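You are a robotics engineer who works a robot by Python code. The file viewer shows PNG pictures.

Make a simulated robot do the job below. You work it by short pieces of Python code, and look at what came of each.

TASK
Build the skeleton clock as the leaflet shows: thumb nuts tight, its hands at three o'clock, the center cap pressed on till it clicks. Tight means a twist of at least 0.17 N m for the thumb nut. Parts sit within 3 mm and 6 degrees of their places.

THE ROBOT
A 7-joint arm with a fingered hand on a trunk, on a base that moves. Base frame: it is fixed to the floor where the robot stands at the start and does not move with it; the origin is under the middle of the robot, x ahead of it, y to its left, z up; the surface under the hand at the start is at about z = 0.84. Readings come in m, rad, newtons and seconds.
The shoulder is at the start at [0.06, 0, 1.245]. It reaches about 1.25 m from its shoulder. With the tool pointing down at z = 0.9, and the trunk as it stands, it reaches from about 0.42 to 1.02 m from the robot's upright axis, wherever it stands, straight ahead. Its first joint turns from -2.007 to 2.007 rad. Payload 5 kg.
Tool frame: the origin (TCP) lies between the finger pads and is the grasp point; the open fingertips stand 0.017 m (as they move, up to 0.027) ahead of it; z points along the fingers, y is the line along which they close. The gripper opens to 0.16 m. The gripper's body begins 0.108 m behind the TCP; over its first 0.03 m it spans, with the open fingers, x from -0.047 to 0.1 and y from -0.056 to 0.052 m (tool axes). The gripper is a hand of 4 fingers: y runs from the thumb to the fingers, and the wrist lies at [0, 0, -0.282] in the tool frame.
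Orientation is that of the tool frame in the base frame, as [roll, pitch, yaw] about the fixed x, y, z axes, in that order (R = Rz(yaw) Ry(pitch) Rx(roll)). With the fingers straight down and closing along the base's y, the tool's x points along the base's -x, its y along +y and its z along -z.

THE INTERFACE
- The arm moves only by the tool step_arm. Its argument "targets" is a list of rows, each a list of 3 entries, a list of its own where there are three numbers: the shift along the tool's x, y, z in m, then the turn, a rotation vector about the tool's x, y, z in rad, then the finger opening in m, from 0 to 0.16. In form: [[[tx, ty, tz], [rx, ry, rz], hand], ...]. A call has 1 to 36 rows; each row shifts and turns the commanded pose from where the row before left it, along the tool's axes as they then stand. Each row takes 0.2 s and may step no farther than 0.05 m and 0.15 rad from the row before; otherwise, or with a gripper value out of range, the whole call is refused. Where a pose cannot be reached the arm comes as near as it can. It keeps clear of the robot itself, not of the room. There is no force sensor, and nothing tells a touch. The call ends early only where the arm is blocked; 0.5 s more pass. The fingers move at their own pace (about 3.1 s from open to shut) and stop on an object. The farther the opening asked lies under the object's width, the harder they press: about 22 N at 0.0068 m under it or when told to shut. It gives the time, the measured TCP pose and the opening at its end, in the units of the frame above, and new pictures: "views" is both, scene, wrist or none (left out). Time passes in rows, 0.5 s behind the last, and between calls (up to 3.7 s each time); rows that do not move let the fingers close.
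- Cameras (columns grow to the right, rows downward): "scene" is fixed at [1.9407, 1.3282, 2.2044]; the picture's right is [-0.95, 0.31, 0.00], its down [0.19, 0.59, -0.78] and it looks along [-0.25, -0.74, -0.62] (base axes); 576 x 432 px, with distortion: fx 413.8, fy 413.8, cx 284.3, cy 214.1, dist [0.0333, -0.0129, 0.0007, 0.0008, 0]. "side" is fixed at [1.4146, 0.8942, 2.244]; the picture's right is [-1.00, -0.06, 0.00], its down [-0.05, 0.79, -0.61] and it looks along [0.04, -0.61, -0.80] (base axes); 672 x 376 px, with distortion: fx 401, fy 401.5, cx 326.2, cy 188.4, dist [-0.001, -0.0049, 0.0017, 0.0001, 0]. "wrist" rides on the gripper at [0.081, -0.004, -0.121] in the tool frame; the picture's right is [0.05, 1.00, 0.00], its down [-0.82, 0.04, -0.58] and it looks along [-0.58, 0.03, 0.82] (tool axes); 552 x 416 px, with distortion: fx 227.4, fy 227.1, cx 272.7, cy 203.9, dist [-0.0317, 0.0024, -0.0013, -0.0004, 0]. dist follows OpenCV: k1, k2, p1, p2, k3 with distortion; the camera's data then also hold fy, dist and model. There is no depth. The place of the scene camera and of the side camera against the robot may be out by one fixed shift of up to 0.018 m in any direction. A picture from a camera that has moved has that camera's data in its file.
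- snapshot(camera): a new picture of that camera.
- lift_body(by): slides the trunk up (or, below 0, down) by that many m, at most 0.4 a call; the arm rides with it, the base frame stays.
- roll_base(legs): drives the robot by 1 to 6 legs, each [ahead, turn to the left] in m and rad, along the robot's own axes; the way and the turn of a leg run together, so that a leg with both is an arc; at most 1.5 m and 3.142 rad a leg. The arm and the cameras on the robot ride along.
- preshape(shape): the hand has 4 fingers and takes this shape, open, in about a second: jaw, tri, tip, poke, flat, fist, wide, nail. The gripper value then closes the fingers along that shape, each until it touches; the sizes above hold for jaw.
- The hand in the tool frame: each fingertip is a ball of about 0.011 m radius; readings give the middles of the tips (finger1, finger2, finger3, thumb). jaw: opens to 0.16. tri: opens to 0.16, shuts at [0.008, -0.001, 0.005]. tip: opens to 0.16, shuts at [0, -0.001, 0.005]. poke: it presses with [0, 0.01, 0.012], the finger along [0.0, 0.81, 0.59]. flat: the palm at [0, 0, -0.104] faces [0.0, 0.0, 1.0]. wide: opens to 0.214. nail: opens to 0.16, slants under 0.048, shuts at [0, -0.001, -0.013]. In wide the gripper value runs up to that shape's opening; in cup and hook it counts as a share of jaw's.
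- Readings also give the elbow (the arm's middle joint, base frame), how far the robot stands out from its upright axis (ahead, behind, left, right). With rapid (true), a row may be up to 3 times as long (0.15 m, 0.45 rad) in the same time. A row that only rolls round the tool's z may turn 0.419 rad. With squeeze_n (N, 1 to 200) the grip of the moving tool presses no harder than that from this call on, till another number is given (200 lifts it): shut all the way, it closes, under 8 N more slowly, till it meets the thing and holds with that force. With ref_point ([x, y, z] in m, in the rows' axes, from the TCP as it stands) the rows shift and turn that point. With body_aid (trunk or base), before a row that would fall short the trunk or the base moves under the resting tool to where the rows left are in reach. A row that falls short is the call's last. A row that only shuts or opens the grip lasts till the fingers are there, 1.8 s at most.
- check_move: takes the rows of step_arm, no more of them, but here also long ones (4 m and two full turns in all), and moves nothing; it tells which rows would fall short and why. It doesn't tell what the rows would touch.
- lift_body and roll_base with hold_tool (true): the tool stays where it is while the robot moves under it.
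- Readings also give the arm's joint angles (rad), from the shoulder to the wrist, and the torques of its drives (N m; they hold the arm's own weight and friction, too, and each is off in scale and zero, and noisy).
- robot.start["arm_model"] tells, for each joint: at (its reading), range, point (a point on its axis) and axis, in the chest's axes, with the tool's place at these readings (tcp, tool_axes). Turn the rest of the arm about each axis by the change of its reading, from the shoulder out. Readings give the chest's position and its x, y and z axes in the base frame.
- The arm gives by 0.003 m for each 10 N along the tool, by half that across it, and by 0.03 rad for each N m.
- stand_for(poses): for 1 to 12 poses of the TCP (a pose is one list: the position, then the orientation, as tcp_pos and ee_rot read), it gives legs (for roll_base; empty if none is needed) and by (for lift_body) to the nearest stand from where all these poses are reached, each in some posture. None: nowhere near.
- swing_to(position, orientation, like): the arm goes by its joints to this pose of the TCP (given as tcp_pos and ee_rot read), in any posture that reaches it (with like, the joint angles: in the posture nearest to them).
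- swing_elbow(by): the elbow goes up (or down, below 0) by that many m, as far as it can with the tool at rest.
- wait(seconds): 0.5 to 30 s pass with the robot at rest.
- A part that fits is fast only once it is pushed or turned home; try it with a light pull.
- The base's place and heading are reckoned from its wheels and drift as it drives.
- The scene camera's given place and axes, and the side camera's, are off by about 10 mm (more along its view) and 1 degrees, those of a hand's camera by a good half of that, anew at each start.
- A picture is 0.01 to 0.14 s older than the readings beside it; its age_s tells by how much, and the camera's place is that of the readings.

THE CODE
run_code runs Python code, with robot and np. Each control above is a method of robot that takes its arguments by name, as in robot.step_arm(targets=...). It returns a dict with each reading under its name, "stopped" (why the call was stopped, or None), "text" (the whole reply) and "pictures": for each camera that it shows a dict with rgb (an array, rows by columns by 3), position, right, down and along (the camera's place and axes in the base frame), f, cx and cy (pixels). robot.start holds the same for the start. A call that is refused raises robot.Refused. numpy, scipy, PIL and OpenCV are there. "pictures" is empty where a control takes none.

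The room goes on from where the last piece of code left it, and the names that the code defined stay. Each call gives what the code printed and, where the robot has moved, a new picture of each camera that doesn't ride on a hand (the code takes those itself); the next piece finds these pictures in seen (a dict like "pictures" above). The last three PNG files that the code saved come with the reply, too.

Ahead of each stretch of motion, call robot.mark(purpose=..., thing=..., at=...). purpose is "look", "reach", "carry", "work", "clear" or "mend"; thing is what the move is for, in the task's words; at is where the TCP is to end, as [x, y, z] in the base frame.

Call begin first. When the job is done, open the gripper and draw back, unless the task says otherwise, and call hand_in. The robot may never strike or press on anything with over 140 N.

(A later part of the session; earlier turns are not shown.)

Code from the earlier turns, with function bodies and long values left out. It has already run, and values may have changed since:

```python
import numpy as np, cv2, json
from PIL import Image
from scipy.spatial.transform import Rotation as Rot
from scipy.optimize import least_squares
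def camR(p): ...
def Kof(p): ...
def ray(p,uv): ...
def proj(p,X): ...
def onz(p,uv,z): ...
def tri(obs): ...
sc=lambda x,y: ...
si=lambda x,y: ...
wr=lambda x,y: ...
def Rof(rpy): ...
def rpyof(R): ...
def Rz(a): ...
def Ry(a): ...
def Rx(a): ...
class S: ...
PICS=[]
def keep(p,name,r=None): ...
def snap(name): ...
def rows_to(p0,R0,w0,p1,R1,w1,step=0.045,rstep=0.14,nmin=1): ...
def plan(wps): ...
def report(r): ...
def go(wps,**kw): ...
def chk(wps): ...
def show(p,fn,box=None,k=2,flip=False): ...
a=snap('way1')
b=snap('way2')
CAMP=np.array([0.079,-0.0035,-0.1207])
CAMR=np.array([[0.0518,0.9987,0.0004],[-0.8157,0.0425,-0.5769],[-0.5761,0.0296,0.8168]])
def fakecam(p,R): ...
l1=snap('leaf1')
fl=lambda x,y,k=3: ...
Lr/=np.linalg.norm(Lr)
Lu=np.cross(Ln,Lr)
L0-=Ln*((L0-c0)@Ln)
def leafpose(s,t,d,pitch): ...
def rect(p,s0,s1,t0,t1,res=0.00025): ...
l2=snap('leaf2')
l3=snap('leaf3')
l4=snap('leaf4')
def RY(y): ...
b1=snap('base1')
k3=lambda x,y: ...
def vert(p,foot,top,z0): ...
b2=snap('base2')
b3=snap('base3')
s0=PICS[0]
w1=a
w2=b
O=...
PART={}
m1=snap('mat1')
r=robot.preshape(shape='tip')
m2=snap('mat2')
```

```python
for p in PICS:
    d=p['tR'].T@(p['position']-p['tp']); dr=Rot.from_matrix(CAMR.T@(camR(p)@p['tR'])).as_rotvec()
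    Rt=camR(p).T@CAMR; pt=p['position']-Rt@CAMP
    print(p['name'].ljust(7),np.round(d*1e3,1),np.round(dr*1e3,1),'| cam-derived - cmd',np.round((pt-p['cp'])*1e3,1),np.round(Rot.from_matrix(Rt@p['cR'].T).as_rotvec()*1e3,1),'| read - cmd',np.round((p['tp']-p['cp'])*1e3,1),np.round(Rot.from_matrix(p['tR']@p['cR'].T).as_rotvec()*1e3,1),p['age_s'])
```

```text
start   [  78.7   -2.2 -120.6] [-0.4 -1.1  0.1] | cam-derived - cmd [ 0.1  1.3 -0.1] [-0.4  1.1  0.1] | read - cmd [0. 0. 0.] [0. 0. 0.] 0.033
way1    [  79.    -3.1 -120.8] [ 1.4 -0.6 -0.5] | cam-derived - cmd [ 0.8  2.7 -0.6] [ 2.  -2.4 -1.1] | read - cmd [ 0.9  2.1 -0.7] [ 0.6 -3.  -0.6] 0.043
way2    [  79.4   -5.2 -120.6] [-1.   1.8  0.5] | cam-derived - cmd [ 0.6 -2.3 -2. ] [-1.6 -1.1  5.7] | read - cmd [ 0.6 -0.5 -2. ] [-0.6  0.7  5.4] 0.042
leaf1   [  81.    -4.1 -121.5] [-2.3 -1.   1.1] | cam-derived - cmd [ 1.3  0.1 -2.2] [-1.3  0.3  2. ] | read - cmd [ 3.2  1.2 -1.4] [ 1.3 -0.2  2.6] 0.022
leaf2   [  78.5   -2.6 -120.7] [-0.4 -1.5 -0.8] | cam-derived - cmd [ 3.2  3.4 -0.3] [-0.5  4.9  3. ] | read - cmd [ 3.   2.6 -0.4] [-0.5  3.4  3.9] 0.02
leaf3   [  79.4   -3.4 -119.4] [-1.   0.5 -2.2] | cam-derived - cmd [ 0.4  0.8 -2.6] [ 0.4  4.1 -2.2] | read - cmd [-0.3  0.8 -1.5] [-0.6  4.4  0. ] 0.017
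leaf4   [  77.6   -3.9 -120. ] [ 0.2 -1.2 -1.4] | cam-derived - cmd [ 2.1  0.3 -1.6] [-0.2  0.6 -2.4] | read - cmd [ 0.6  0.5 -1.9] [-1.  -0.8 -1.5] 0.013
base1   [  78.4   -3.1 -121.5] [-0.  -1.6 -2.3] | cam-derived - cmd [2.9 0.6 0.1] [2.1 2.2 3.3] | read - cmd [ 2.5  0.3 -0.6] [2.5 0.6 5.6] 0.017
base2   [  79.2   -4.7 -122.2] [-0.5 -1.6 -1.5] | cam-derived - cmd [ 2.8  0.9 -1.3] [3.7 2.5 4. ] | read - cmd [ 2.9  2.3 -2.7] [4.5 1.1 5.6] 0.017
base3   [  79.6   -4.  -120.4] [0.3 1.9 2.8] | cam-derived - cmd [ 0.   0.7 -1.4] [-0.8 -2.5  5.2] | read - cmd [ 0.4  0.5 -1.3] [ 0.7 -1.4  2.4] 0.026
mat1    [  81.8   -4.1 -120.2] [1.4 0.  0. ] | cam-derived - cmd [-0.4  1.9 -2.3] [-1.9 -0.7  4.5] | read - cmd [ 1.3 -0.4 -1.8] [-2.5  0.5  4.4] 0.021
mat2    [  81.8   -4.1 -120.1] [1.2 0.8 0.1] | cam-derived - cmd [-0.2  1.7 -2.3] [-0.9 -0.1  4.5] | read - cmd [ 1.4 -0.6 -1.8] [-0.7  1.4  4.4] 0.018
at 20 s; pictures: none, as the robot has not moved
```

```python
from scipy.ndimage import map_coordinates, gaussian_filter
PN={p['name']:p for p in PICS}
def zb(x0,y0,k): return lambda x,y:(x0+(x+.5)/k-.5,y0+(y+.5)/k-.5)
def fimg(p):
    if 'fl' not in p: p['fl']=p['rgb'].astype(np.float32)
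    return p['fl']
def samp(p,uv):
    uv=np.asarray(uv,np.float32); sh=uv.shape[:-1]; u=uv.reshape(1,-1,2) if uv.size<60000 else uv
    return cv2.remap(fimg(p),u[...,0].copy(),u[...,1].copy(),cv2.INTER_CUBIC,borderMode=cv2.BORDER_REPLICATE).reshape(sh+(3,))
def blob(p,uv,r,sign):
    uv=np.array(uv,float)
    g=np.arange(-r,r+.01,.25); dx,dy=np.meshgrid(g,g); m=np.hypot(dx,dy)<=r
    for it in range(6):
        I=samp(p,np.dstack([uv[0]+dx,uv[1]+dy])).mean(-1)*sign
        lo=np.percentile(I[m],25); hi=I[m].max(); w=np.clip((I-(lo+0.35*(hi-lo)))/(0.35*(hi-lo)),0,1)*m
        uv=uv+[(w*dx).sum()/w.sum(),(w*dy).sum()/w.sum()]
    return uv
def edgepts(p,uv,nrm,hw=2.5,col=None):
    t=np.arange(-hw,hw+.01,.125); I=samp(p,uv[:,None,:]+t[None,:,None]*nrm[:,None,:])
    g=(I[:,8:]-I[:,:-8]); tm=t[4:-4]
    g=np.linalg.norm(g,axis=2) if col is None else np.clip(g@col,0,None)
    i=g.argmax(1); gm=g.max(1); w=np.clip(g-0.6*gm[:,None],0,None)*(np.abs(tm[None]-tm[i][:,None])<1.3)
    off=(w*tm).sum(1)/(w.sum(1)+1e-9)
    return uv+off[:,None]*nrm,gm,off
def corner(p,uv,d1,d2,L=(3,22)):
    uv=np.array(uv,float); ls=[]
    for d in (d1,d2):
        d=np.array(d,float)-uv; d/=np.linalg.norm(d); n=np.array([-d[1],d[0]])
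        q,gm,_=edgepts(p,uv+np.arange(L[0],L[1],1.)[:,None]*d,np.tile(n,(L[1]-L[0],1)),hw=2.0)
        vx,vy,x0,y0=cv2.fitLine(q.astype(np.float32),cv2.DIST_HUBER,0.3,0.01,0.01).ravel(); ls.append(np.cross([x0,y0,1],[x0+vx,y0+vy,1]))
    x=np.cross(*ls); return x[:2]/x[2]
def montage(items,fn,h=9,k=8,cols=10):
    T=[]
    g=(np.arange(2*h*k)+.5)/k-h; dx,dy=np.meshgrid(g,g)
    for lab,p,uv,*rest in items:
        im=np.clip(samp(p,np.dstack([uv[0]+dx,uv[1]+dy])),0,255).astype(np.uint8).copy()
        cv2.drawMarker(im,(h*k,h*k),(0,255,255),cv2.MARKER_CROSS,7,1)
        for e in rest: cv2.drawMarker(im,tuple(np.round((np.array(e)-uv+h)*k).astype(int).tolist()),(255,0,255),cv2.MARKER_TILTED_CROSS,7,1)
        cv2.putText(im,lab,(2,11),cv2.FONT_HERSHEY_SIMPLEX,0.38,(255,255,0),1); T.append(im)
    while len(T)%cols: T.append(T[0]*0)
    Image.fromarray(np.vstack([np.hstack(T[i:i+cols]) for i in range(0,len(T),cols)])).save(fn)
OBS={}
def add(pn,name,uv): OBS[(pn,name)]=np.array(uv,float)
z2=zb(130,0,5); z3=zb(130,20,5)
for n,xy in dict(barrel=(721,270),minute=(507,538),third=(850,643),esc=(709,729),anchor=(565,763)).items(): add('base2','t_'+n,blob(b2,z2(*xy),4.5,1))
for n,xy in dict(ctr=(719,595),sBL=(1243,138),sBR=(208,99),sTL=(962,950),sTR=(449,942)).items(): add('base2','t_'+n,z2(*xy))
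for n,xy in dict(barrel=(409,776),third=(676,780),esc=(712,908),anchor=(711,1005)).items(): add('base3','t_'+n,blob(b3,z3(*xy),4,1))
for n,xy in dict(ctr=(523,1012),sBL=(270,556),sTL=(951,824),sBR=(244,1120),sTR=(794,1166)).items(): add('base3','t_'+n,z3(*xy))
for n,xy in dict(barrel=(848,322),minute=(776,418),third=(891,447),esc=(842,479),anchor=(791,489),ctr=(850,443)).items(): add('base1','t_'+n,blob(b1,k3(*xy),3,1))
for n,xy in dict(sTL=(930,556),sTR=(752,552),sBL=(1004,313),sBR=(703,305)).items(): add('base1','t_'+n,k3(*xy))
def quad(pn,f,c,skip=(),pre='p'):
    ns=list(c)
    for i,n in enumerate(ns):
        if n in skip: continue
        add(pn,pre+n,corner(PN[pn],f(*c[n]),f(*c[ns[i-1]]),f(*c[ns[(i+1)%4]])))
quad('base1',k3,dict(BL=(1008,246),TL=(963,524),TR=(709,521),BR=(690,236)))
quad('base2',z2,dict(BL=(1197,34),TL=(1029,862),TR=(378,850),BR=(245,-10)),skip=['BR'])
quad('base3',z3,dict(BL=(286,361),TL=(1016,562),TR=(800,1072),BR=(254,966)))
quad('mat1',k3,dict(BL=(688,796),TL=(971,842),TR=(885,972),BR=(657,945)),skip=['TR','BR'])
H={'mat1':(k3,dict(barrel=(842,191),blue=(439,315),copper=(703,612),hourw=(963,577),anchor=(454,587),nut3=(1124,409),dBR=(1156,286),dTR=(1503,352))),
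'start':(wr,dict(barrel=(403,261),centre=(391,129),blue=(270,159),copper=(238,290),esc=(529,233),anchor=(159,186),hourw=(330,365),nut1=(479,170),nut2=(581,222),nut3=(413,373),nut4=(630,420),cannon=(647,441),hhand=(532,91),mhand=(387,406),pil1=(631,76),pil2=(641,186),pil3=(646,275),pil4=(650,349),dBR=(445,358),dBL=(574,337),dTL=(576,437),dTR=(493,449))),
'way1':(wr,dict(barrel=(622,268),centre=(662,123),blue=(528,154),copper=(443,299),esc=(786,240),anchor=(387,183),hourw=(510,378),nut1=(729,170),nut2=(822,228),nut3=(597,387),hhand=(806,84),mhand=(556,422),pil1=(957,70),pil2=(925,192),pil3=(899,285),dBR=(637,373),dTR=(660,466))),
'way2':(wr,dict(centre=(914,194),blue=(799,214),anchor=(659,219),nut1=(940,224),hhand=(1038,163),mhand=(698,396))),
'base1':(k3,dict(barrel=(1527,272),blue=(1617,19),copper=(1301,237),nut3=(1357,467),nut4=(1559,612),cannon=(1545,652),dBR=(1430,456),dBL=(1621,465)))}
for pn,(f,d) in H.items():
    for n,xy in d.items(): add(pn,'h_'+n,blob(PN[pn],f(*xy),(4.5 if pn=='mat1' else 2.2 if n not in('centre','blue') else 2.8),-1))
montage([(pn[:5]+' '+n,PN[pn],uv) for (pn,n),uv in OBS.items()],'a.png',h=8,k=8,cols=12)
```

```text
at 20 s; pictures: a.png
```

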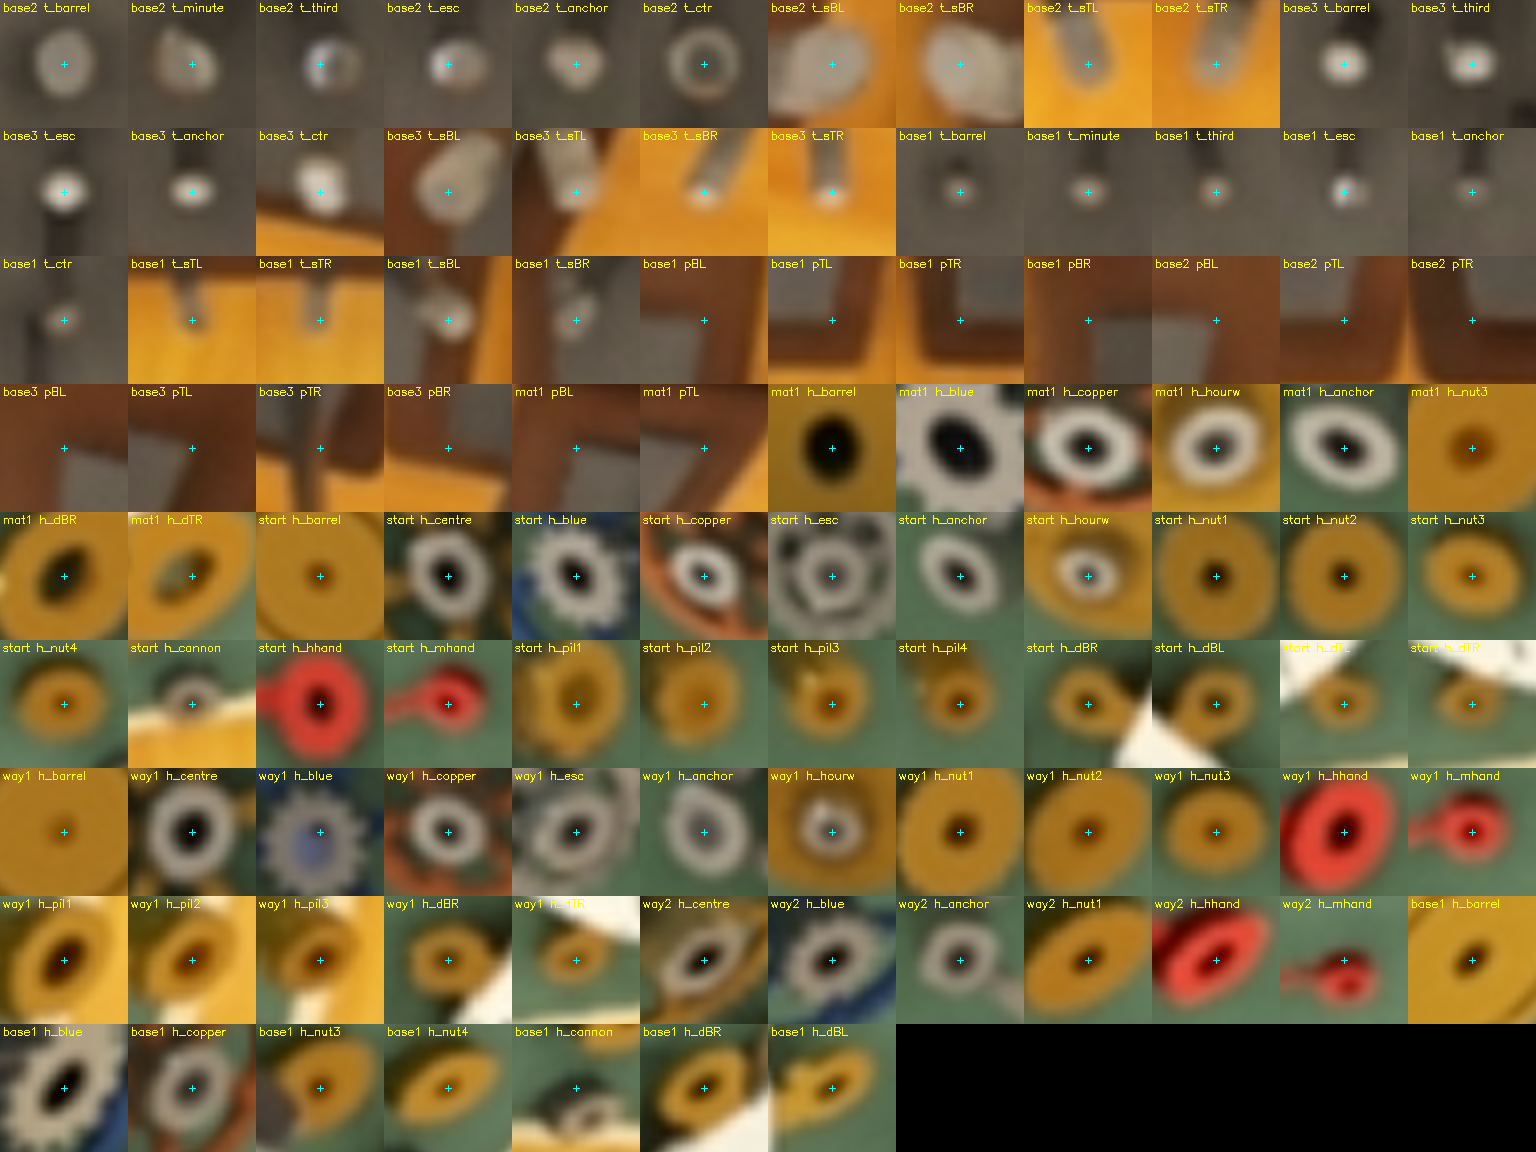

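```python
OBS[('way1','h_blue')]+=[-0.7,2.0]; OBS[('base1','h_cannon')]+=[1.2,3.6]; OBS[('base2','t_third')]+=[1.5,0]; OBS[('base2','t_esc')]+=[1,0]; OBS[('base1','t_esc')]+=[.5,0]
for k in [('way2','h_mhand'),('base3','pTR')]: OBS.pop(k)
# mat inner corners
add('start','mi1',corner(s0,wr(72,132),wr(570,0),wr(313,489))); add('way1','mi1',corner(w1,wr(273,121),wr(790,0),wr(450,507))); add('way2','mi1',corner(w2,wr(548,135),wr(1103,88),wr(576,447)))
add('start','mi2',corner(s0,wr(313,489),wr(72,132),wr(679,437),L=(3,14))); add('way1','mi2',corner(w1,wr(450,507),wr(273,121),wr(720,475))); add('way2','mi2',corner(w2,wr(576,447),wr(548,135),wr(722,441)))
add('base1','mi2',corner(b1,k3(991,637),k3(1143,0),k3(1125,641))); add('base3','mi2',corner(b3,wr(849,239),wr(110,0),wr(1004,0)))
add('base2','mi2',corner(b2,z2(1081,1133),z2(1423,0),z2(1160,1135),L=(3,13)))
# leaflet patches
lp=[w2,l1,l2,l3,l4]; res=0.0004; s0_,s1_,t0_,t1_=-0.005,0.40,-0.005,0.30
RE=[cv2.cvtColor(rect(p,s0_,s1_,t0_,t1_,res),cv2.COLOR_RGB2GRAY).astype(np.float32) for p in lp]
def free(uv):
    u,v=uv
    return 10<u<540 and 8<v and (v<120 or (165<u<345 and v<325) or (u<345 and v<150))
n=0
for s in np.arange(0.02,0.39,0.03):
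  for t in np.arange(0.02,0.27,0.03):
    X=L0+Lr*s+Lu*t; vis=[i for i,p in enumerate(lp) if all(free(proj(p,X+Lr*ds+Lu*dt)) for ds in(-.014,.014) for dt in(-.014,.014))]
    if len(vis)<2: continue
    cx,cy=int(round((s-s0_)/res)),int(round((t1_-t)/res)); ref=vis[1] if vis[0]==0 else vis[0]
    T=RE[ref][cy-30:cy+31,cx-30:cx+31]
    if T.std()<18: continue
    got={}
    for i in vis:
        Wn=RE[i][cy-48:cy+49,cx-48:cx+49]
        if Wn.shape!=(97,97): continue
        M=cv2.matchTemplate(Wn,T,cv2.TM_CCOEFF_NORMED); y,x=np.unravel_index(M.argmax(),M.shape)
        if M.max()<0.85 or min(x,y)<1 or max(x,y)>35: continue
        dx=0.5*(M[y,x-1]-M[y,x+1])/(M[y,x-1]-2*M[y,x]+M[y,x+1]); dy=0.5*(M[y-1,x]-M[y+1,x])/(M[y-1,x]-2*M[y,x]+M[y+1,x])
        got[lp[i]['name']]=proj(lp[i],L0+Lr*(s0_+(cx+x+dx-18)*res)+Lu*(t1_-(cy+y+dy-18)*res))
    if len(got)>=2:
        n+=1
        for pn,uv in got.items(): add(pn,'L%d'%n,uv)
print(n,len(OBS))
K0=Kof(P_wrist); D0=np.array(P_wrist['dist'])
def pj(Xc,ins=(0,0,0,0)):
    x=Xc[:,0]/Xc[:,2];y=Xc[:,1]/Xc[:,2];r2=x*x+y*y;k1,k2,p1,p2,_=D0;k1=k1+ins[3]
    rad=1+k1*r2+k2*r2*r2
    return np.c_[(x*rad+2*p1*x*y+p2*(r2+2*x*x))*K0[0,0]*(1+ins[0])+K0[0,2]+ins[1],(y*rad+p1*(r2+2*y*y)+2*p2*x*y)*K0[1,1]*(1+ins[0])+K0[1,2]+ins[2]]
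rv2R=lambda v:Rot.from_rotvec(v).as_matrix()
def toolmeas(p):
    Rt=camR(p).T@CAMR; return p['position']-Rt@CAMP,Rt
def BA(free_ins=False,wc=0.5,verbose=True,sp=0.0007,sr=0.0012):
    from scipy.sparse import lil_matrix
    cnt={}
    for (pn,n) in OBS: cnt[n]=cnt.get(n,0)+1
    keys=[k for k in OBS if cnt[k[1]]>=2]
    pns=sorted({k[0] for k in keys},key=lambda n:[p['name'] for p in PICS].index(n)); ns=sorted({k[1] for k in keys})
    PN={p['name']:p for p in PICS}
    X0=np.array([tri([(PN[a_],OBS[(a_,n)]) for a_,m in keys if m==n])[0] for n in ns])
    T0=[]
    for pn in pns:
        p=PN[pn]; pc,Rc=toolmeas(p); T0.append((wc*pc+(1-wc)*p['tp'],p['tR']@rv2R(wc*Rot.from_matrix(p['tR'].T@Rc).as_rotvec())))
    ip=np.array([pns.index(k[0]) for k in keys]); ix=np.array([ns.index(k[1]) for k in keys]); UV=np.array([OBS[k] for k in keys])
    sg=np.array([0.6 if k[1].startswith('t_s') else 0.25 for k in keys])[:,None]
    nP=len(pns)
    def unp(x):
        he=x[:6]; ins=x[6:10]*[1e-2,1,1,1e-2]; d=x[10:10+6*nP].reshape(-1,6)*1e-3; X=X0+x[10+6*nP:].reshape(-1,3)*1e-3
        cp=CAMP+he[:3]*1e-3; cR=rv2R(he[3:]*1e-3)@CAMR
        tp=np.array([T0[i][0]+d[i,:3] for i in range(nP)]); tR=np.array([rv2R(d[i,3:])@T0[i][1] for i in range(nP)])
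        return cp,cR,ins,d,X,tp,tR
    def f(x):
        cp,cR,ins,d,X,tp,tR=unp(x)
        Xt=np.einsum('nji,nj->ni',tR[ip],X[ix]-tp[ip]); e=(pj((Xt-cp)@cR.T,ins)-UV)/sg
        return np.r_[e.ravel(),(d/[sp,sp,sp,sr,sr,sr]).ravel(),x[:3]/5,x[3:6]/10,x[6:10]/(1 if free_ins else 1e-3)]
    r=least_squares(f,np.zeros(10+6*nP+3*len(ns)),loss='soft_l1',x_scale='jac')
    cp,cR,ins,d,X,tp,tR=unp(r.x); e=r.fun[:2*len(keys)].reshape(-1,2)*sg
    cov=np.linalg.inv(r.jac.T@r.jac)
    if verbose:
        print('cost',r.cost,'he',r.x[:6],'sd',np.sqrt(np.diag(cov))[:6],'ins',ins,'rms',np.sqrt((e**2).mean()))
        for i,pn in enumerate(pns):
            p=PN[pn]; pc,Rc=toolmeas(p)
            print(pn.ljust(7),'vs cam',np.round((tp[i]-pc)*1e3,1),np.round(Rot.from_matrix(tR[i]@Rc.T).as_rotvec()*1e3,1),'vs read',np.round((tp[i]-p['tp'])*1e3,1),np.round(Rot.from_matrix(tR[i]@p['tR'].T).as_rotvec()*1e3,1),'vs cmd',np.round((tp[i]-p['cp'])*1e3,1))
        print([(k,np.round(v,1).tolist()) for k,v in zip(keys,e) if np.hypot(*v)>0.7])
    return dict(cp=cp,cR=cR,ins=ins,X=dict(zip(ns,X)),T={pn:(tp[i],tR[i]) for i,pn in enumerate(pns)})
B=BA(); B2=BA(free_ins=True)
```

```text
54 235
cost 38.27558746750583 he [ 3.3765  7.3789 -5.4493 12.5174 -3.1634 -5.7394] sd [0.8252 0.711  1.2669 1.8103 1.4168 1.5448] ins [-0. -0. -0.  0.] rms 0.11417847864314704
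start   vs cam [-0.7 -0.5 -0. ] [ 0.2 -0.1  0.5] vs read [-0.6  0.7 -0.2] [-0.2  1.   0.6] vs cmd [-0.6  0.7 -0.2]
way1    vs cam [ 0.1 -1.4 -0. ] [-1.3 -0.5  0.8] vs read [ 0.  -0.8  0.1] [0.1 0.2 0.3] vs cmd [ 0.9  1.3 -0.6]
way2    vs cam [-0.   2.1  0.5] [ 1.2  0.4 -0.2] vs read [-0.1  0.4  0.5] [ 0.2 -1.5  0.1] vs cmd [ 0.5 -0.1 -1.5]
leaf1   vs cam [1.2 0.4 1.3] [ 1.4 -0.5 -0.1] vs read [-0.7 -0.7  0.4] [-1.1  0.  -0.8] vs cmd [ 2.5  0.5 -1. ]
leaf2   vs cam [-0.6 -0.5 -0. ] [ 0.2 -0.7  0.3] vs read [-0.4  0.3  0.1] [ 0.2  0.8 -0.5] vs cmd [ 2.6  2.9 -0.4]
leaf3   vs cam [-0.1  0.2  0.3] [-0.7 -0.   1.1] vs read [ 0.5  0.2 -0.8] [ 0.3 -0.3 -1.2] vs cmd [ 0.2  1.  -2.3]
leaf4   vs cam [-0.7 -0.2 -0.7] [-0.7 -0.7  0.4] vs read [ 0.8 -0.3 -0.4] [ 0.1  0.7 -0.4] vs cmd [ 1.4  0.2 -2.3]
base1   vs cam [-0.   0.1 -0.6] [ 0.5 -0.9  0.4] vs read [0.3 0.4 0. ] [ 0.1  0.6 -1.9] vs cmd [ 2.8  0.7 -0.6]
base2   vs cam [ 0.1  0.6 -0.5] [0.2 0.  0.9] vs read [ 0.1 -0.8  0.9] [-0.6  1.5 -0.6] vs cmd [ 3.   1.5 -1.8]
base3   vs cam [ 0.2 -0.3 -0.3] [ 0.8 -0.2 -1.2] vs read [-0.2 -0.1 -0.4] [-0.8 -1.4  1.6] vs cmd [ 0.2  0.4 -1.7]
mat1    vs cam [ 1.  -0.9  0.4] [-0.3  1.  -0.4] vs read [-0.6  1.4 -0.2] [ 0.3 -0.3 -0.3] vs cmd [ 0.7  1.  -2. ]
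[(('base3', 't_ctr'), [-0.7, -0.2]), (('base1', 't_minute'), [0.8, -0.3])]
cost 35.871008848666534 he [ 2.9218  6.6021 -5.2788  9.3007 -3.9144 -6.5262] sd [1.0116 0.8127 1.4098 3.286  1.7198 1.5706] ins [-0.0039 -0.3095 -0.7238  0.0014] rms 0.10870279338513304
start   vs cam [-0.5 -0.5 -0.1] [ 0.2 -0.2 -0. ] vs read [-0.3  0.8 -0.2] [-0.2  0.9  0.1] vs cmd [-0.3  0.8 -0.2]
way1    vs cam [ 0.2 -1.3 -0.3] [-1.4 -0.6  0.7] vs read [ 0.1 -0.7 -0.2] [-0.   0.   0.2] vs cmd [ 1.   1.4 -0.9]
way2    vs cam [0.1 1.9 0.6] [ 1.   0.3 -0.2] vs read [0.  0.1 0.5] [ 0.1 -1.5  0. ] vs cmd [ 0.6 -0.4 -1.5]
leaf1   vs cam [1.  0.4 1.4] [ 1.7 -0.4 -0.1] vs read [-0.9 -0.8  0.6] [-0.8  0.1 -0.8] vs cmd [ 2.3  0.4 -0.8]
leaf2   vs cam [-0.6 -0.5 -0.1] [ 0.1 -0.7  0.4] vs read [-0.4  0.3  0. ] [ 0.1  0.8 -0.5] vs cmd [ 2.6  2.9 -0.4]
leaf3   vs cam [-0.1  0.2  0.3] [-1.  -0.1  1.4] vs read [ 0.6  0.2 -0.8] [-0.  -0.3 -0.9] vs cmd [ 0.3  1.  -2.3]
leaf4   vs cam [-0.7 -0.2 -0.5] [-0.4 -0.6  0.3] vs read [ 0.7 -0.3 -0.2] [ 0.4  0.8 -0.5] vs cmd [ 1.4  0.1 -2.1]
base1   vs cam [-0.  -0.1 -0.5] [ 0.4 -0.9  0.8] vs read [0.4 0.2 0.1] [ 0.1  0.7 -1.5] vs cmd [ 2.9  0.5 -0.5]
base2   vs cam [-0.1  0.7 -0.4] [0.3 0.  1. ] vs read [-0.2 -0.7  1. ] [-0.5  1.5 -0.6] vs cmd [ 2.7  1.6 -1.7]
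base3   vs cam [ 0.2 -0.3 -0.3] [ 0.8  0.  -0.9] vs read [-0.2 -0.1 -0.4] [-0.8 -1.1  1.8] vs cmd [ 0.2  0.4 -1.7]
mat1    vs cam [ 0.9 -0.9  0.4] [-0.   1.  -0.3] vs read [-0.7  1.4 -0.1] [ 0.5 -0.3 -0.3] vs cmd [ 0.6  1.  -1.9]
[(('base1', 't_minute'), [0.8, -0.3])]
at 20 s; pictures: none, as the robot has not moved
```

```python
HE=B
def setcam(p,T=None):
    if T is None:
        pc,Rc=toolmeas(p); T=(0.4*pc+0.6*p['tp'],p['tR']@rv2R(0.5*Rot.from_matrix(p['tR'].T@Rc).as_rotvec()))
    c=dict(p); c['T']=T; c['position']=T[0]+T[1]@HE['cp']; c['right'],c['down'],c['along']=HE['cR']@T[1].T; return c
C={p['name']:setcam(p,B['T'].get(p['name'])) for p in PICS}
for n,X in B['X'].items():
    if n[0]!='L': print(n,X)
def draw(c,curves,fn,box=(0,0,552,416),k=3,ret=False):
    x0,y0,x1,y1=[int(round(v)) for v in box]; x0=max(x0,0);y0=max(y0,0)
    im=cv2.resize(c['rgb'][y0:y1,x0:x1],None,fx=k,fy=k,interpolation=cv2.INTER_CUBIC)
    for cu in curves:
        col=(0,255,255)
        if isinstance(cu,tuple): cu,col=cu
        cu=np.array(cu,float); uv=(proj(c,cu.reshape(-1,3))-[x0,y0]+.5)*k-.5
        if len(uv)==1: cv2.drawMarker(im,tuple(np.round(uv[0]).astype(int).tolist()),col,cv2.MARKER_CROSS,9,1)
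        else: cv2.polylines(im,[np.round(uv*16).astype(np.int32)],False,col,1,cv2.LINE_AA,4)
    if ret: return im
    Image.fromarray(im).save(fn)
def circ(c0,r,n=(0,0,1),N=48):
    n=np.array(n,float);n/=np.linalg.norm(n); a_=np.cross(n,[0,1,0] if abs(n[1])<.9 else [1,0,0]);a_/=np.linalg.norm(a_);b_=np.cross(n,a_); t=np.linspace(0,2*np.pi,N+1)[:,None]
    return np.array(c0)+r*(np.cos(t)*a_+np.sin(t)*b_)
def balls(c,r=0.011):
    out=[]
    for t in c['tips']:
        X=c['T'][0]+c['T'][1]@t; out.append(circ(X,r,X-c['position']))
    return out
draw(C['mat2'],balls(C['mat2']),'a.png',box=(40,100,540,380),k=3)
draw(C['mat1'],balls(C['mat1']),'b.png',box=(40,100,540,380),k=3)
```

```text
h_anchor [ 0.611  -0.0198  0.8929]
h_barrel [0.6713 0.1558 0.8663]
h_blue [0.588  0.0774 0.9011]
h_cannon [0.8795 0.4158 0.8584]
h_centre [0.5671 0.1649 0.885 ]
h_copper [0.6959 0.0105 0.8868]
h_dBL [0.7403 0.3167 0.8654]
h_dBR [0.7714 0.1846 0.8647]
h_dTR [0.892  0.232  0.8657]
h_esc [0.6349 0.2681 0.8933]
h_hhand [0.5391 0.2666 0.8581]
h_hourw [0.7856 0.0636 0.8637]
h_mhand [0.8411 0.1112 0.8581]
h_nut1 [0.5946 0.2256 0.8618]
h_nut2 [0.6316 0.3126 0.8618]
h_nut3 [0.7932 0.1491 0.862 ]
h_nut4 [0.8452 0.3896 0.8619]
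h_pil1 [0.5271 0.3342 0.9045]
h_pil2 [0.5952 0.3524 0.9013]
h_pil3 [0.663  0.3674 0.9027]
mi1 [ 0.5793 -0.1108  0.8492]
mi2 [ 0.9904 -0.0135  0.8488]
pBL [ 0.7424 -0.1194  0.8649]
pBR [ 0.784  -0.2778  0.8655]
pTL [ 0.8992 -0.0784  0.8647]
pTR [ 0.9442 -0.2373  0.8588]
t_anchor [ 0.8868 -0.1958  0.9066]
t_barrel [ 0.7996 -0.1887  0.88  ]
t_ctr [ 0.835  -0.1797  0.9542]
t_esc [ 0.8722 -0.1705  0.9061]
t_minute [ 0.8456 -0.213   0.9159]
t_sBL [ 0.7639 -0.1282  0.9329]
t_sBR [ 0.798  -0.2583  0.9347]
t_sTL [ 0.8918 -0.1137  0.9333]
t_sTR [ 0.9167 -0.2093  0.9337]
t_third [ 0.8502 -0.1481  0.9003]
at 20 s; pictures: a.png, b.png
```

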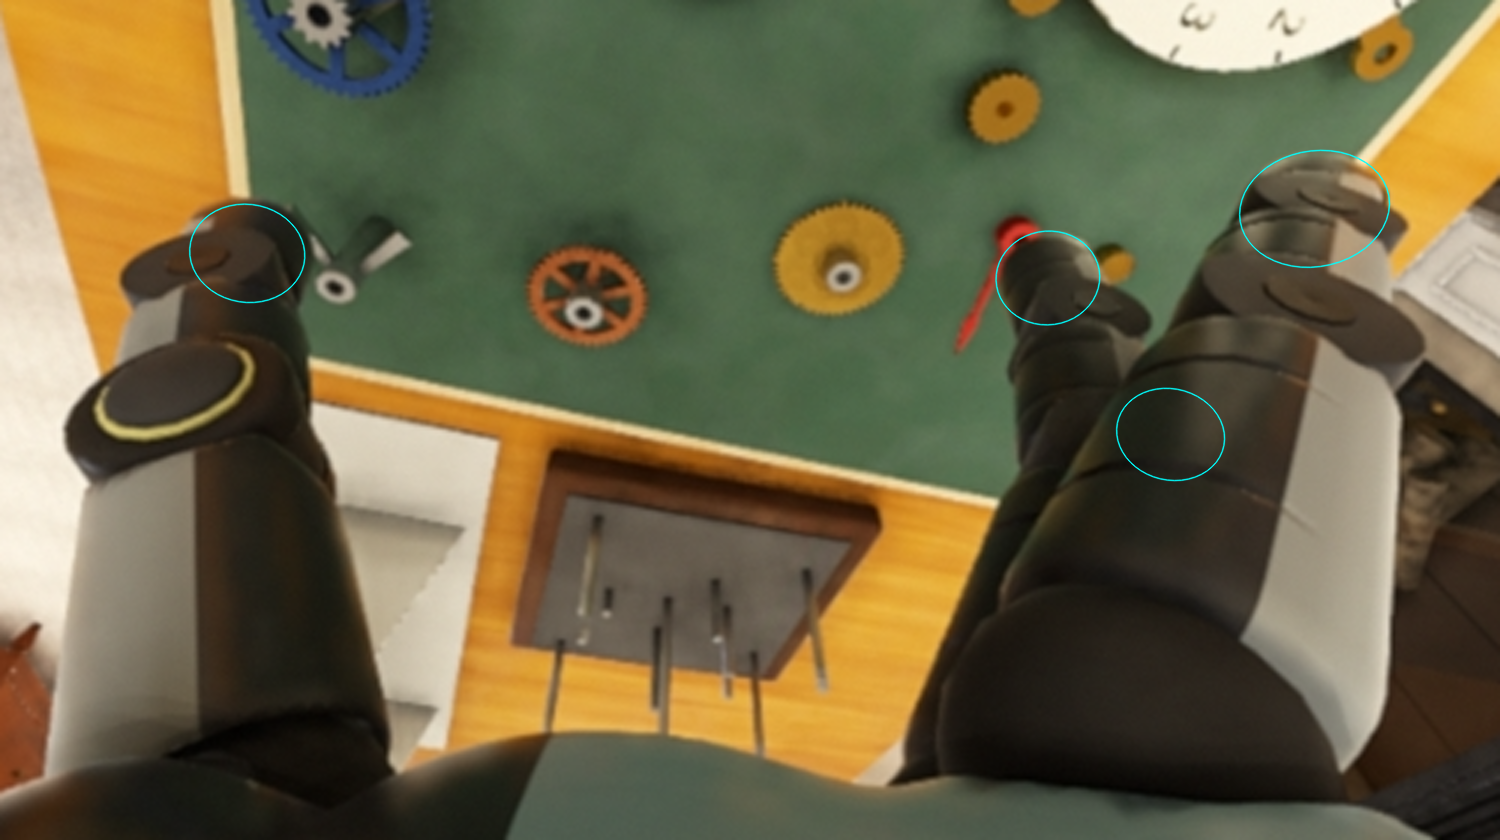

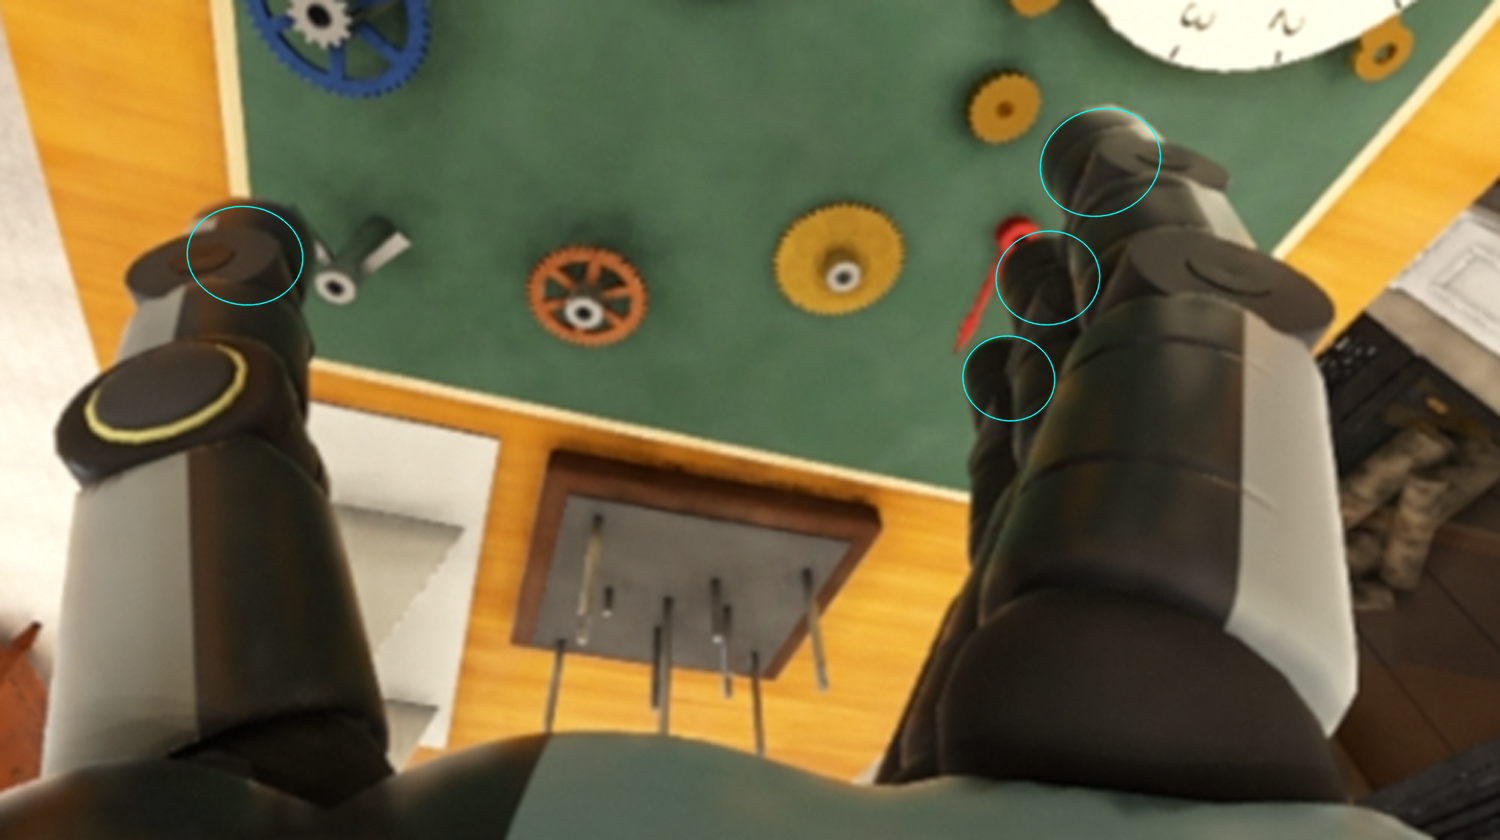

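```python
ZM=0.849; ZP=0.865
XP={n[2:]:X.copy() for n,X in B['X'].items() if n.startswith('h_')}
PIN={n[2:]:X.copy() for n,X in B['X'].items() if n.startswith('t_')}
def upview(c,X,half=0.04,px=400,curves=(),lab=None):
    # virtual camera looking at X with the vertical up
    o=c['position']; d=X-o; D=np.linalg.norm(d); d=d/D; r=np.cross(d,[0,0,1.]); 
    if np.linalg.norm(r)<0.15: r=np.array(c['right'])*-1; r=r-d*(r@d)
    r/=np.linalg.norm(r); dn=np.cross(d,r)
    g=((np.arange(px)+.5)/px*2-1)*half; gx,gy=np.meshgrid(g,g)
    Xw=X+gx[...,None]*r+gy[...,None]*dn
    uv=pj((Xw.reshape(-1,3)-o)@camR(c).T).reshape(px,px,2).astype(np.float32)
    im=cv2.remap(c['rgb'],uv[...,0].copy(),uv[...,1].copy(),cv2.INTER_CUBIC)
    for cu in curves:
        col=(0,255,255)
        if isinstance(cu,tuple): cu,col=cu
        Y=np.array(cu,float).reshape(-1,3)-o; s=D/(Y@d); q=np.c_[(Y@r)*s,(Y@dn)*s]/half*px/2+px/2-.5
        if len(q)==1: cv2.drawMarker(im,tuple(np.round(q[0]).astype(int).tolist()),col,cv2.MARKER_CROSS,9,1)
        else: cv2.polylines(im,[np.round(q*16).astype(np.int32)],False,col,1,cv2.LINE_AA,4)
    cv2.putText(im,lab or c['name'],(3,13),cv2.FONT_HERSHEY_SIMPLEX,0.45,(255,255,0),1)
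    return im
def sheet(ims,fn,cols=4):
    ims=list(ims)
    while len(ims)%cols: ims.append(ims[0]*0)
    Image.fromarray(np.vstack([np.hstack(ims[i:i+cols]) for i in range(0,len(ims),cols)])).save(fn)
def at(n,h): return np.r_[XP[n][:2],ZM+h]
ims=[]
for n,pns in [('barrel',['mat1','way1','base1','leaf1']),('blue',['mat1','way1','way2','leaf1']),('centre',['start','way1','way2','leaf1'])]:
    for pn in pns: ims.append(upview(C[pn],at(n,(XP[n][2]-ZM)/2),0.042))
sheet(ims,'a.png')
ims=[]
for n,pns in [('copper',['mat1','way1','base1','start']),('anchor',['mat1','way1','way2','leaf1']),('hourw',['mat1','way2']),('esc',['way1','way2'])]:
    for pn in pns: ims.append(upview(C[pn],at(n,(XP[n][2]-ZM)/2),0.042))
sheet(ims,'b.png')
```

```text
at 20 s; pictures: a.png, b.png
```

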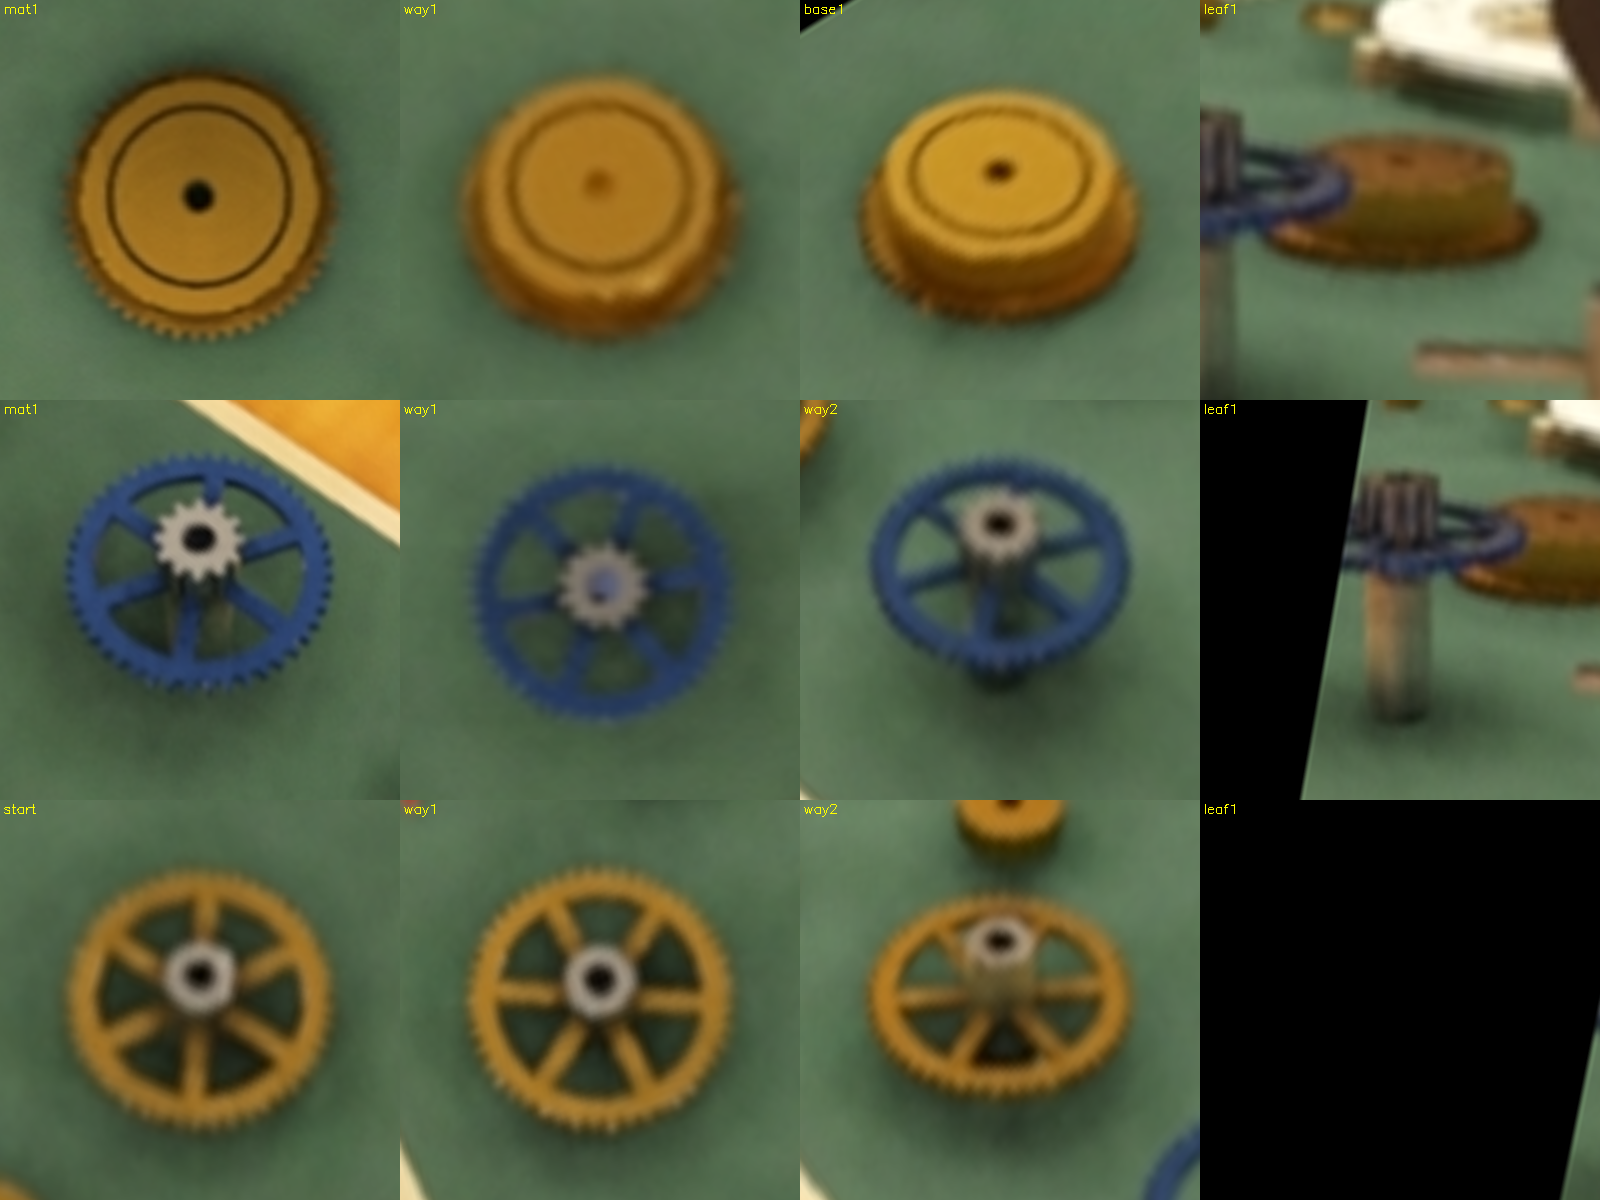

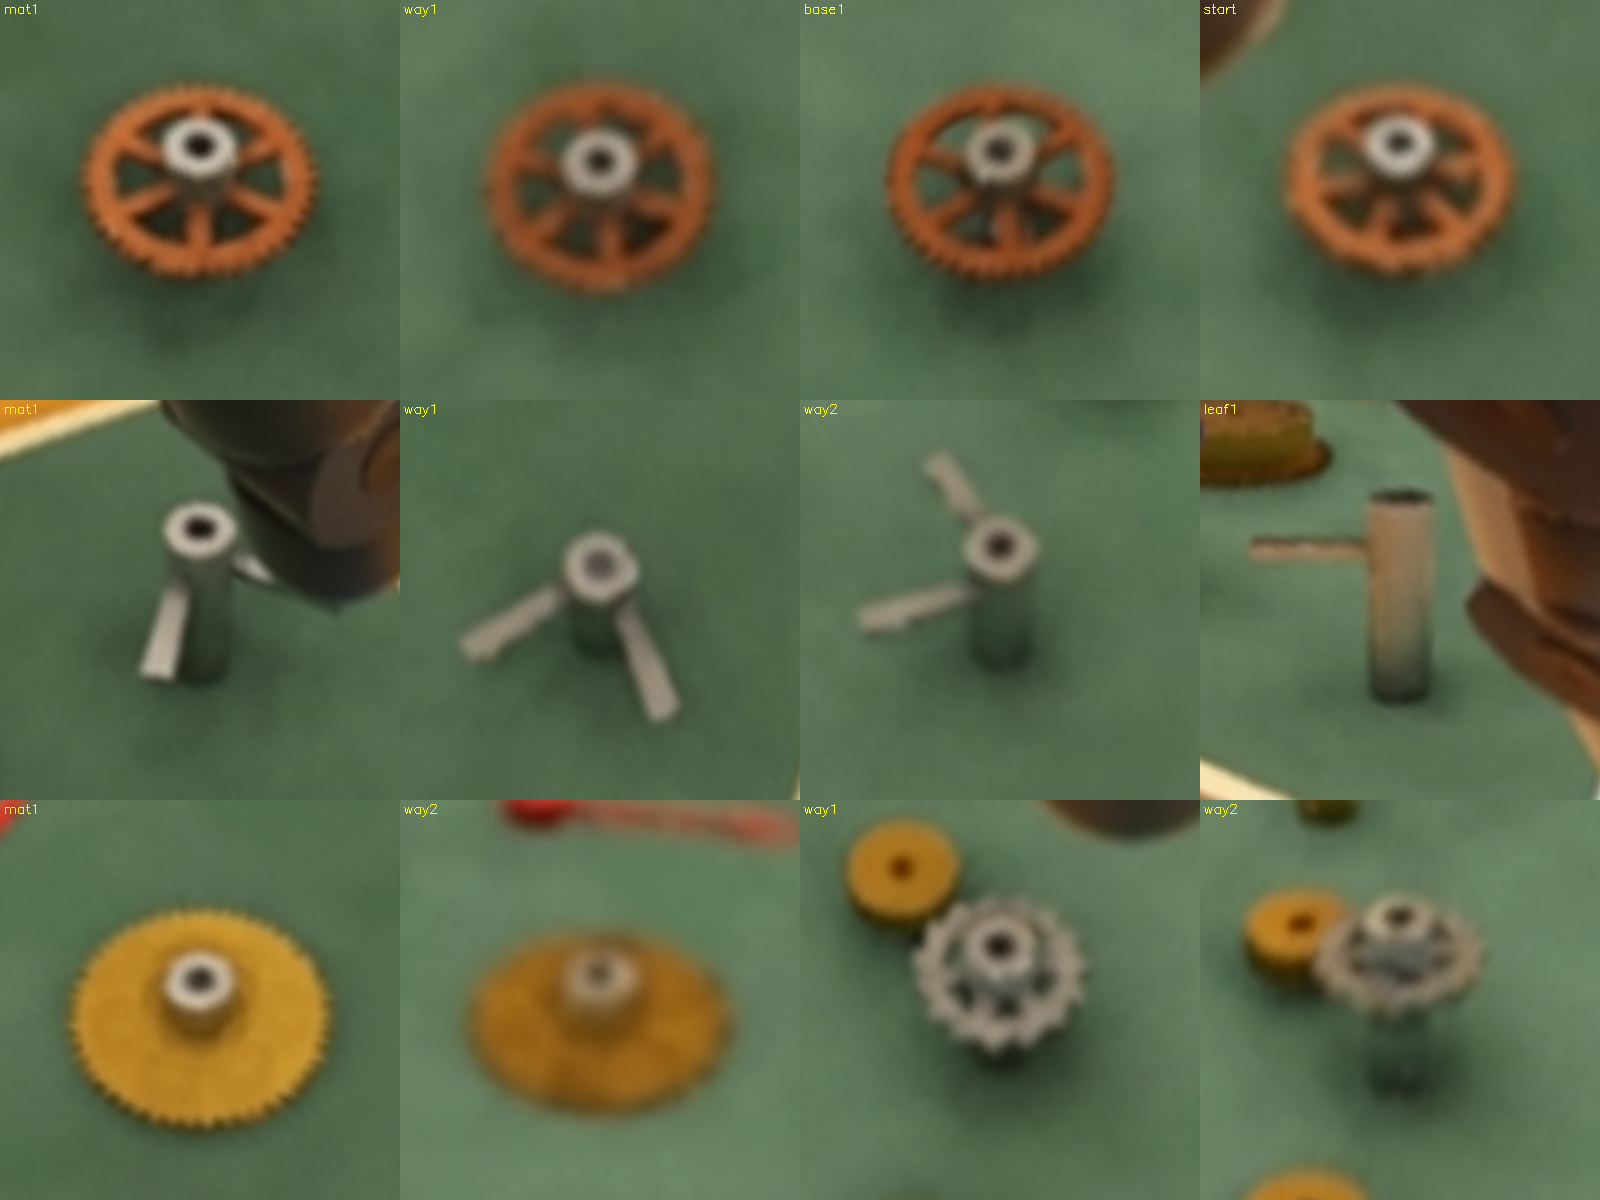

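```python
def snapc(name):
    p=snap(name); c=setcam(p); C[name]=c; return c
def intool(c,X): return (np.array(X)-c['T'][0])@c['T'][1]
def toolray(c,uv,axis,val):
    d=ray(c,uv)@c['T'][1]; o=HE['cp']; return o+d*(val-o[axis])/d[axis]
OFF=np.array([0.0007,0.001,-0.0018])   # actual - commanded
tgt=np.r_[XP['barrel'][:2],0.90]
go([dict(p=tgt-OFF,R=RY(-1.1),w=0.072,n=7)])
c=snapc('bar_pre'); print(S.last['fingertips'], c['T'][0]-tgt)
X=onz(c,blob(c,proj(c,XP['barrel']),4.5,-1),XP['barrel'][2]); print(X,intool(c,X))
draw(c,balls(c)+[circ(XP['barrel'],0.0245)],'a.png',k=3)
```

```text
t 22.1 tcp [0.6732, 0.1539, 0.9014] err mm [ 2.6 -0.9 -0.4] rot [-0.001  0.001  0.004] w 0.0738 stop None
[[0.0303, 0.1239, -0.0141], [-0.0001, 0.0441, 0.0067], [-0.0301, 0.1242, -0.0137], [0.0001, -0.0535, 0.004]] [ 0.0016 -0.0013  0.0013]
[0.6672 0.1486 0.8663] [-0.0026 -0.0078  0.035 ]
at 22 s; pictures: scene, side, a.png
```

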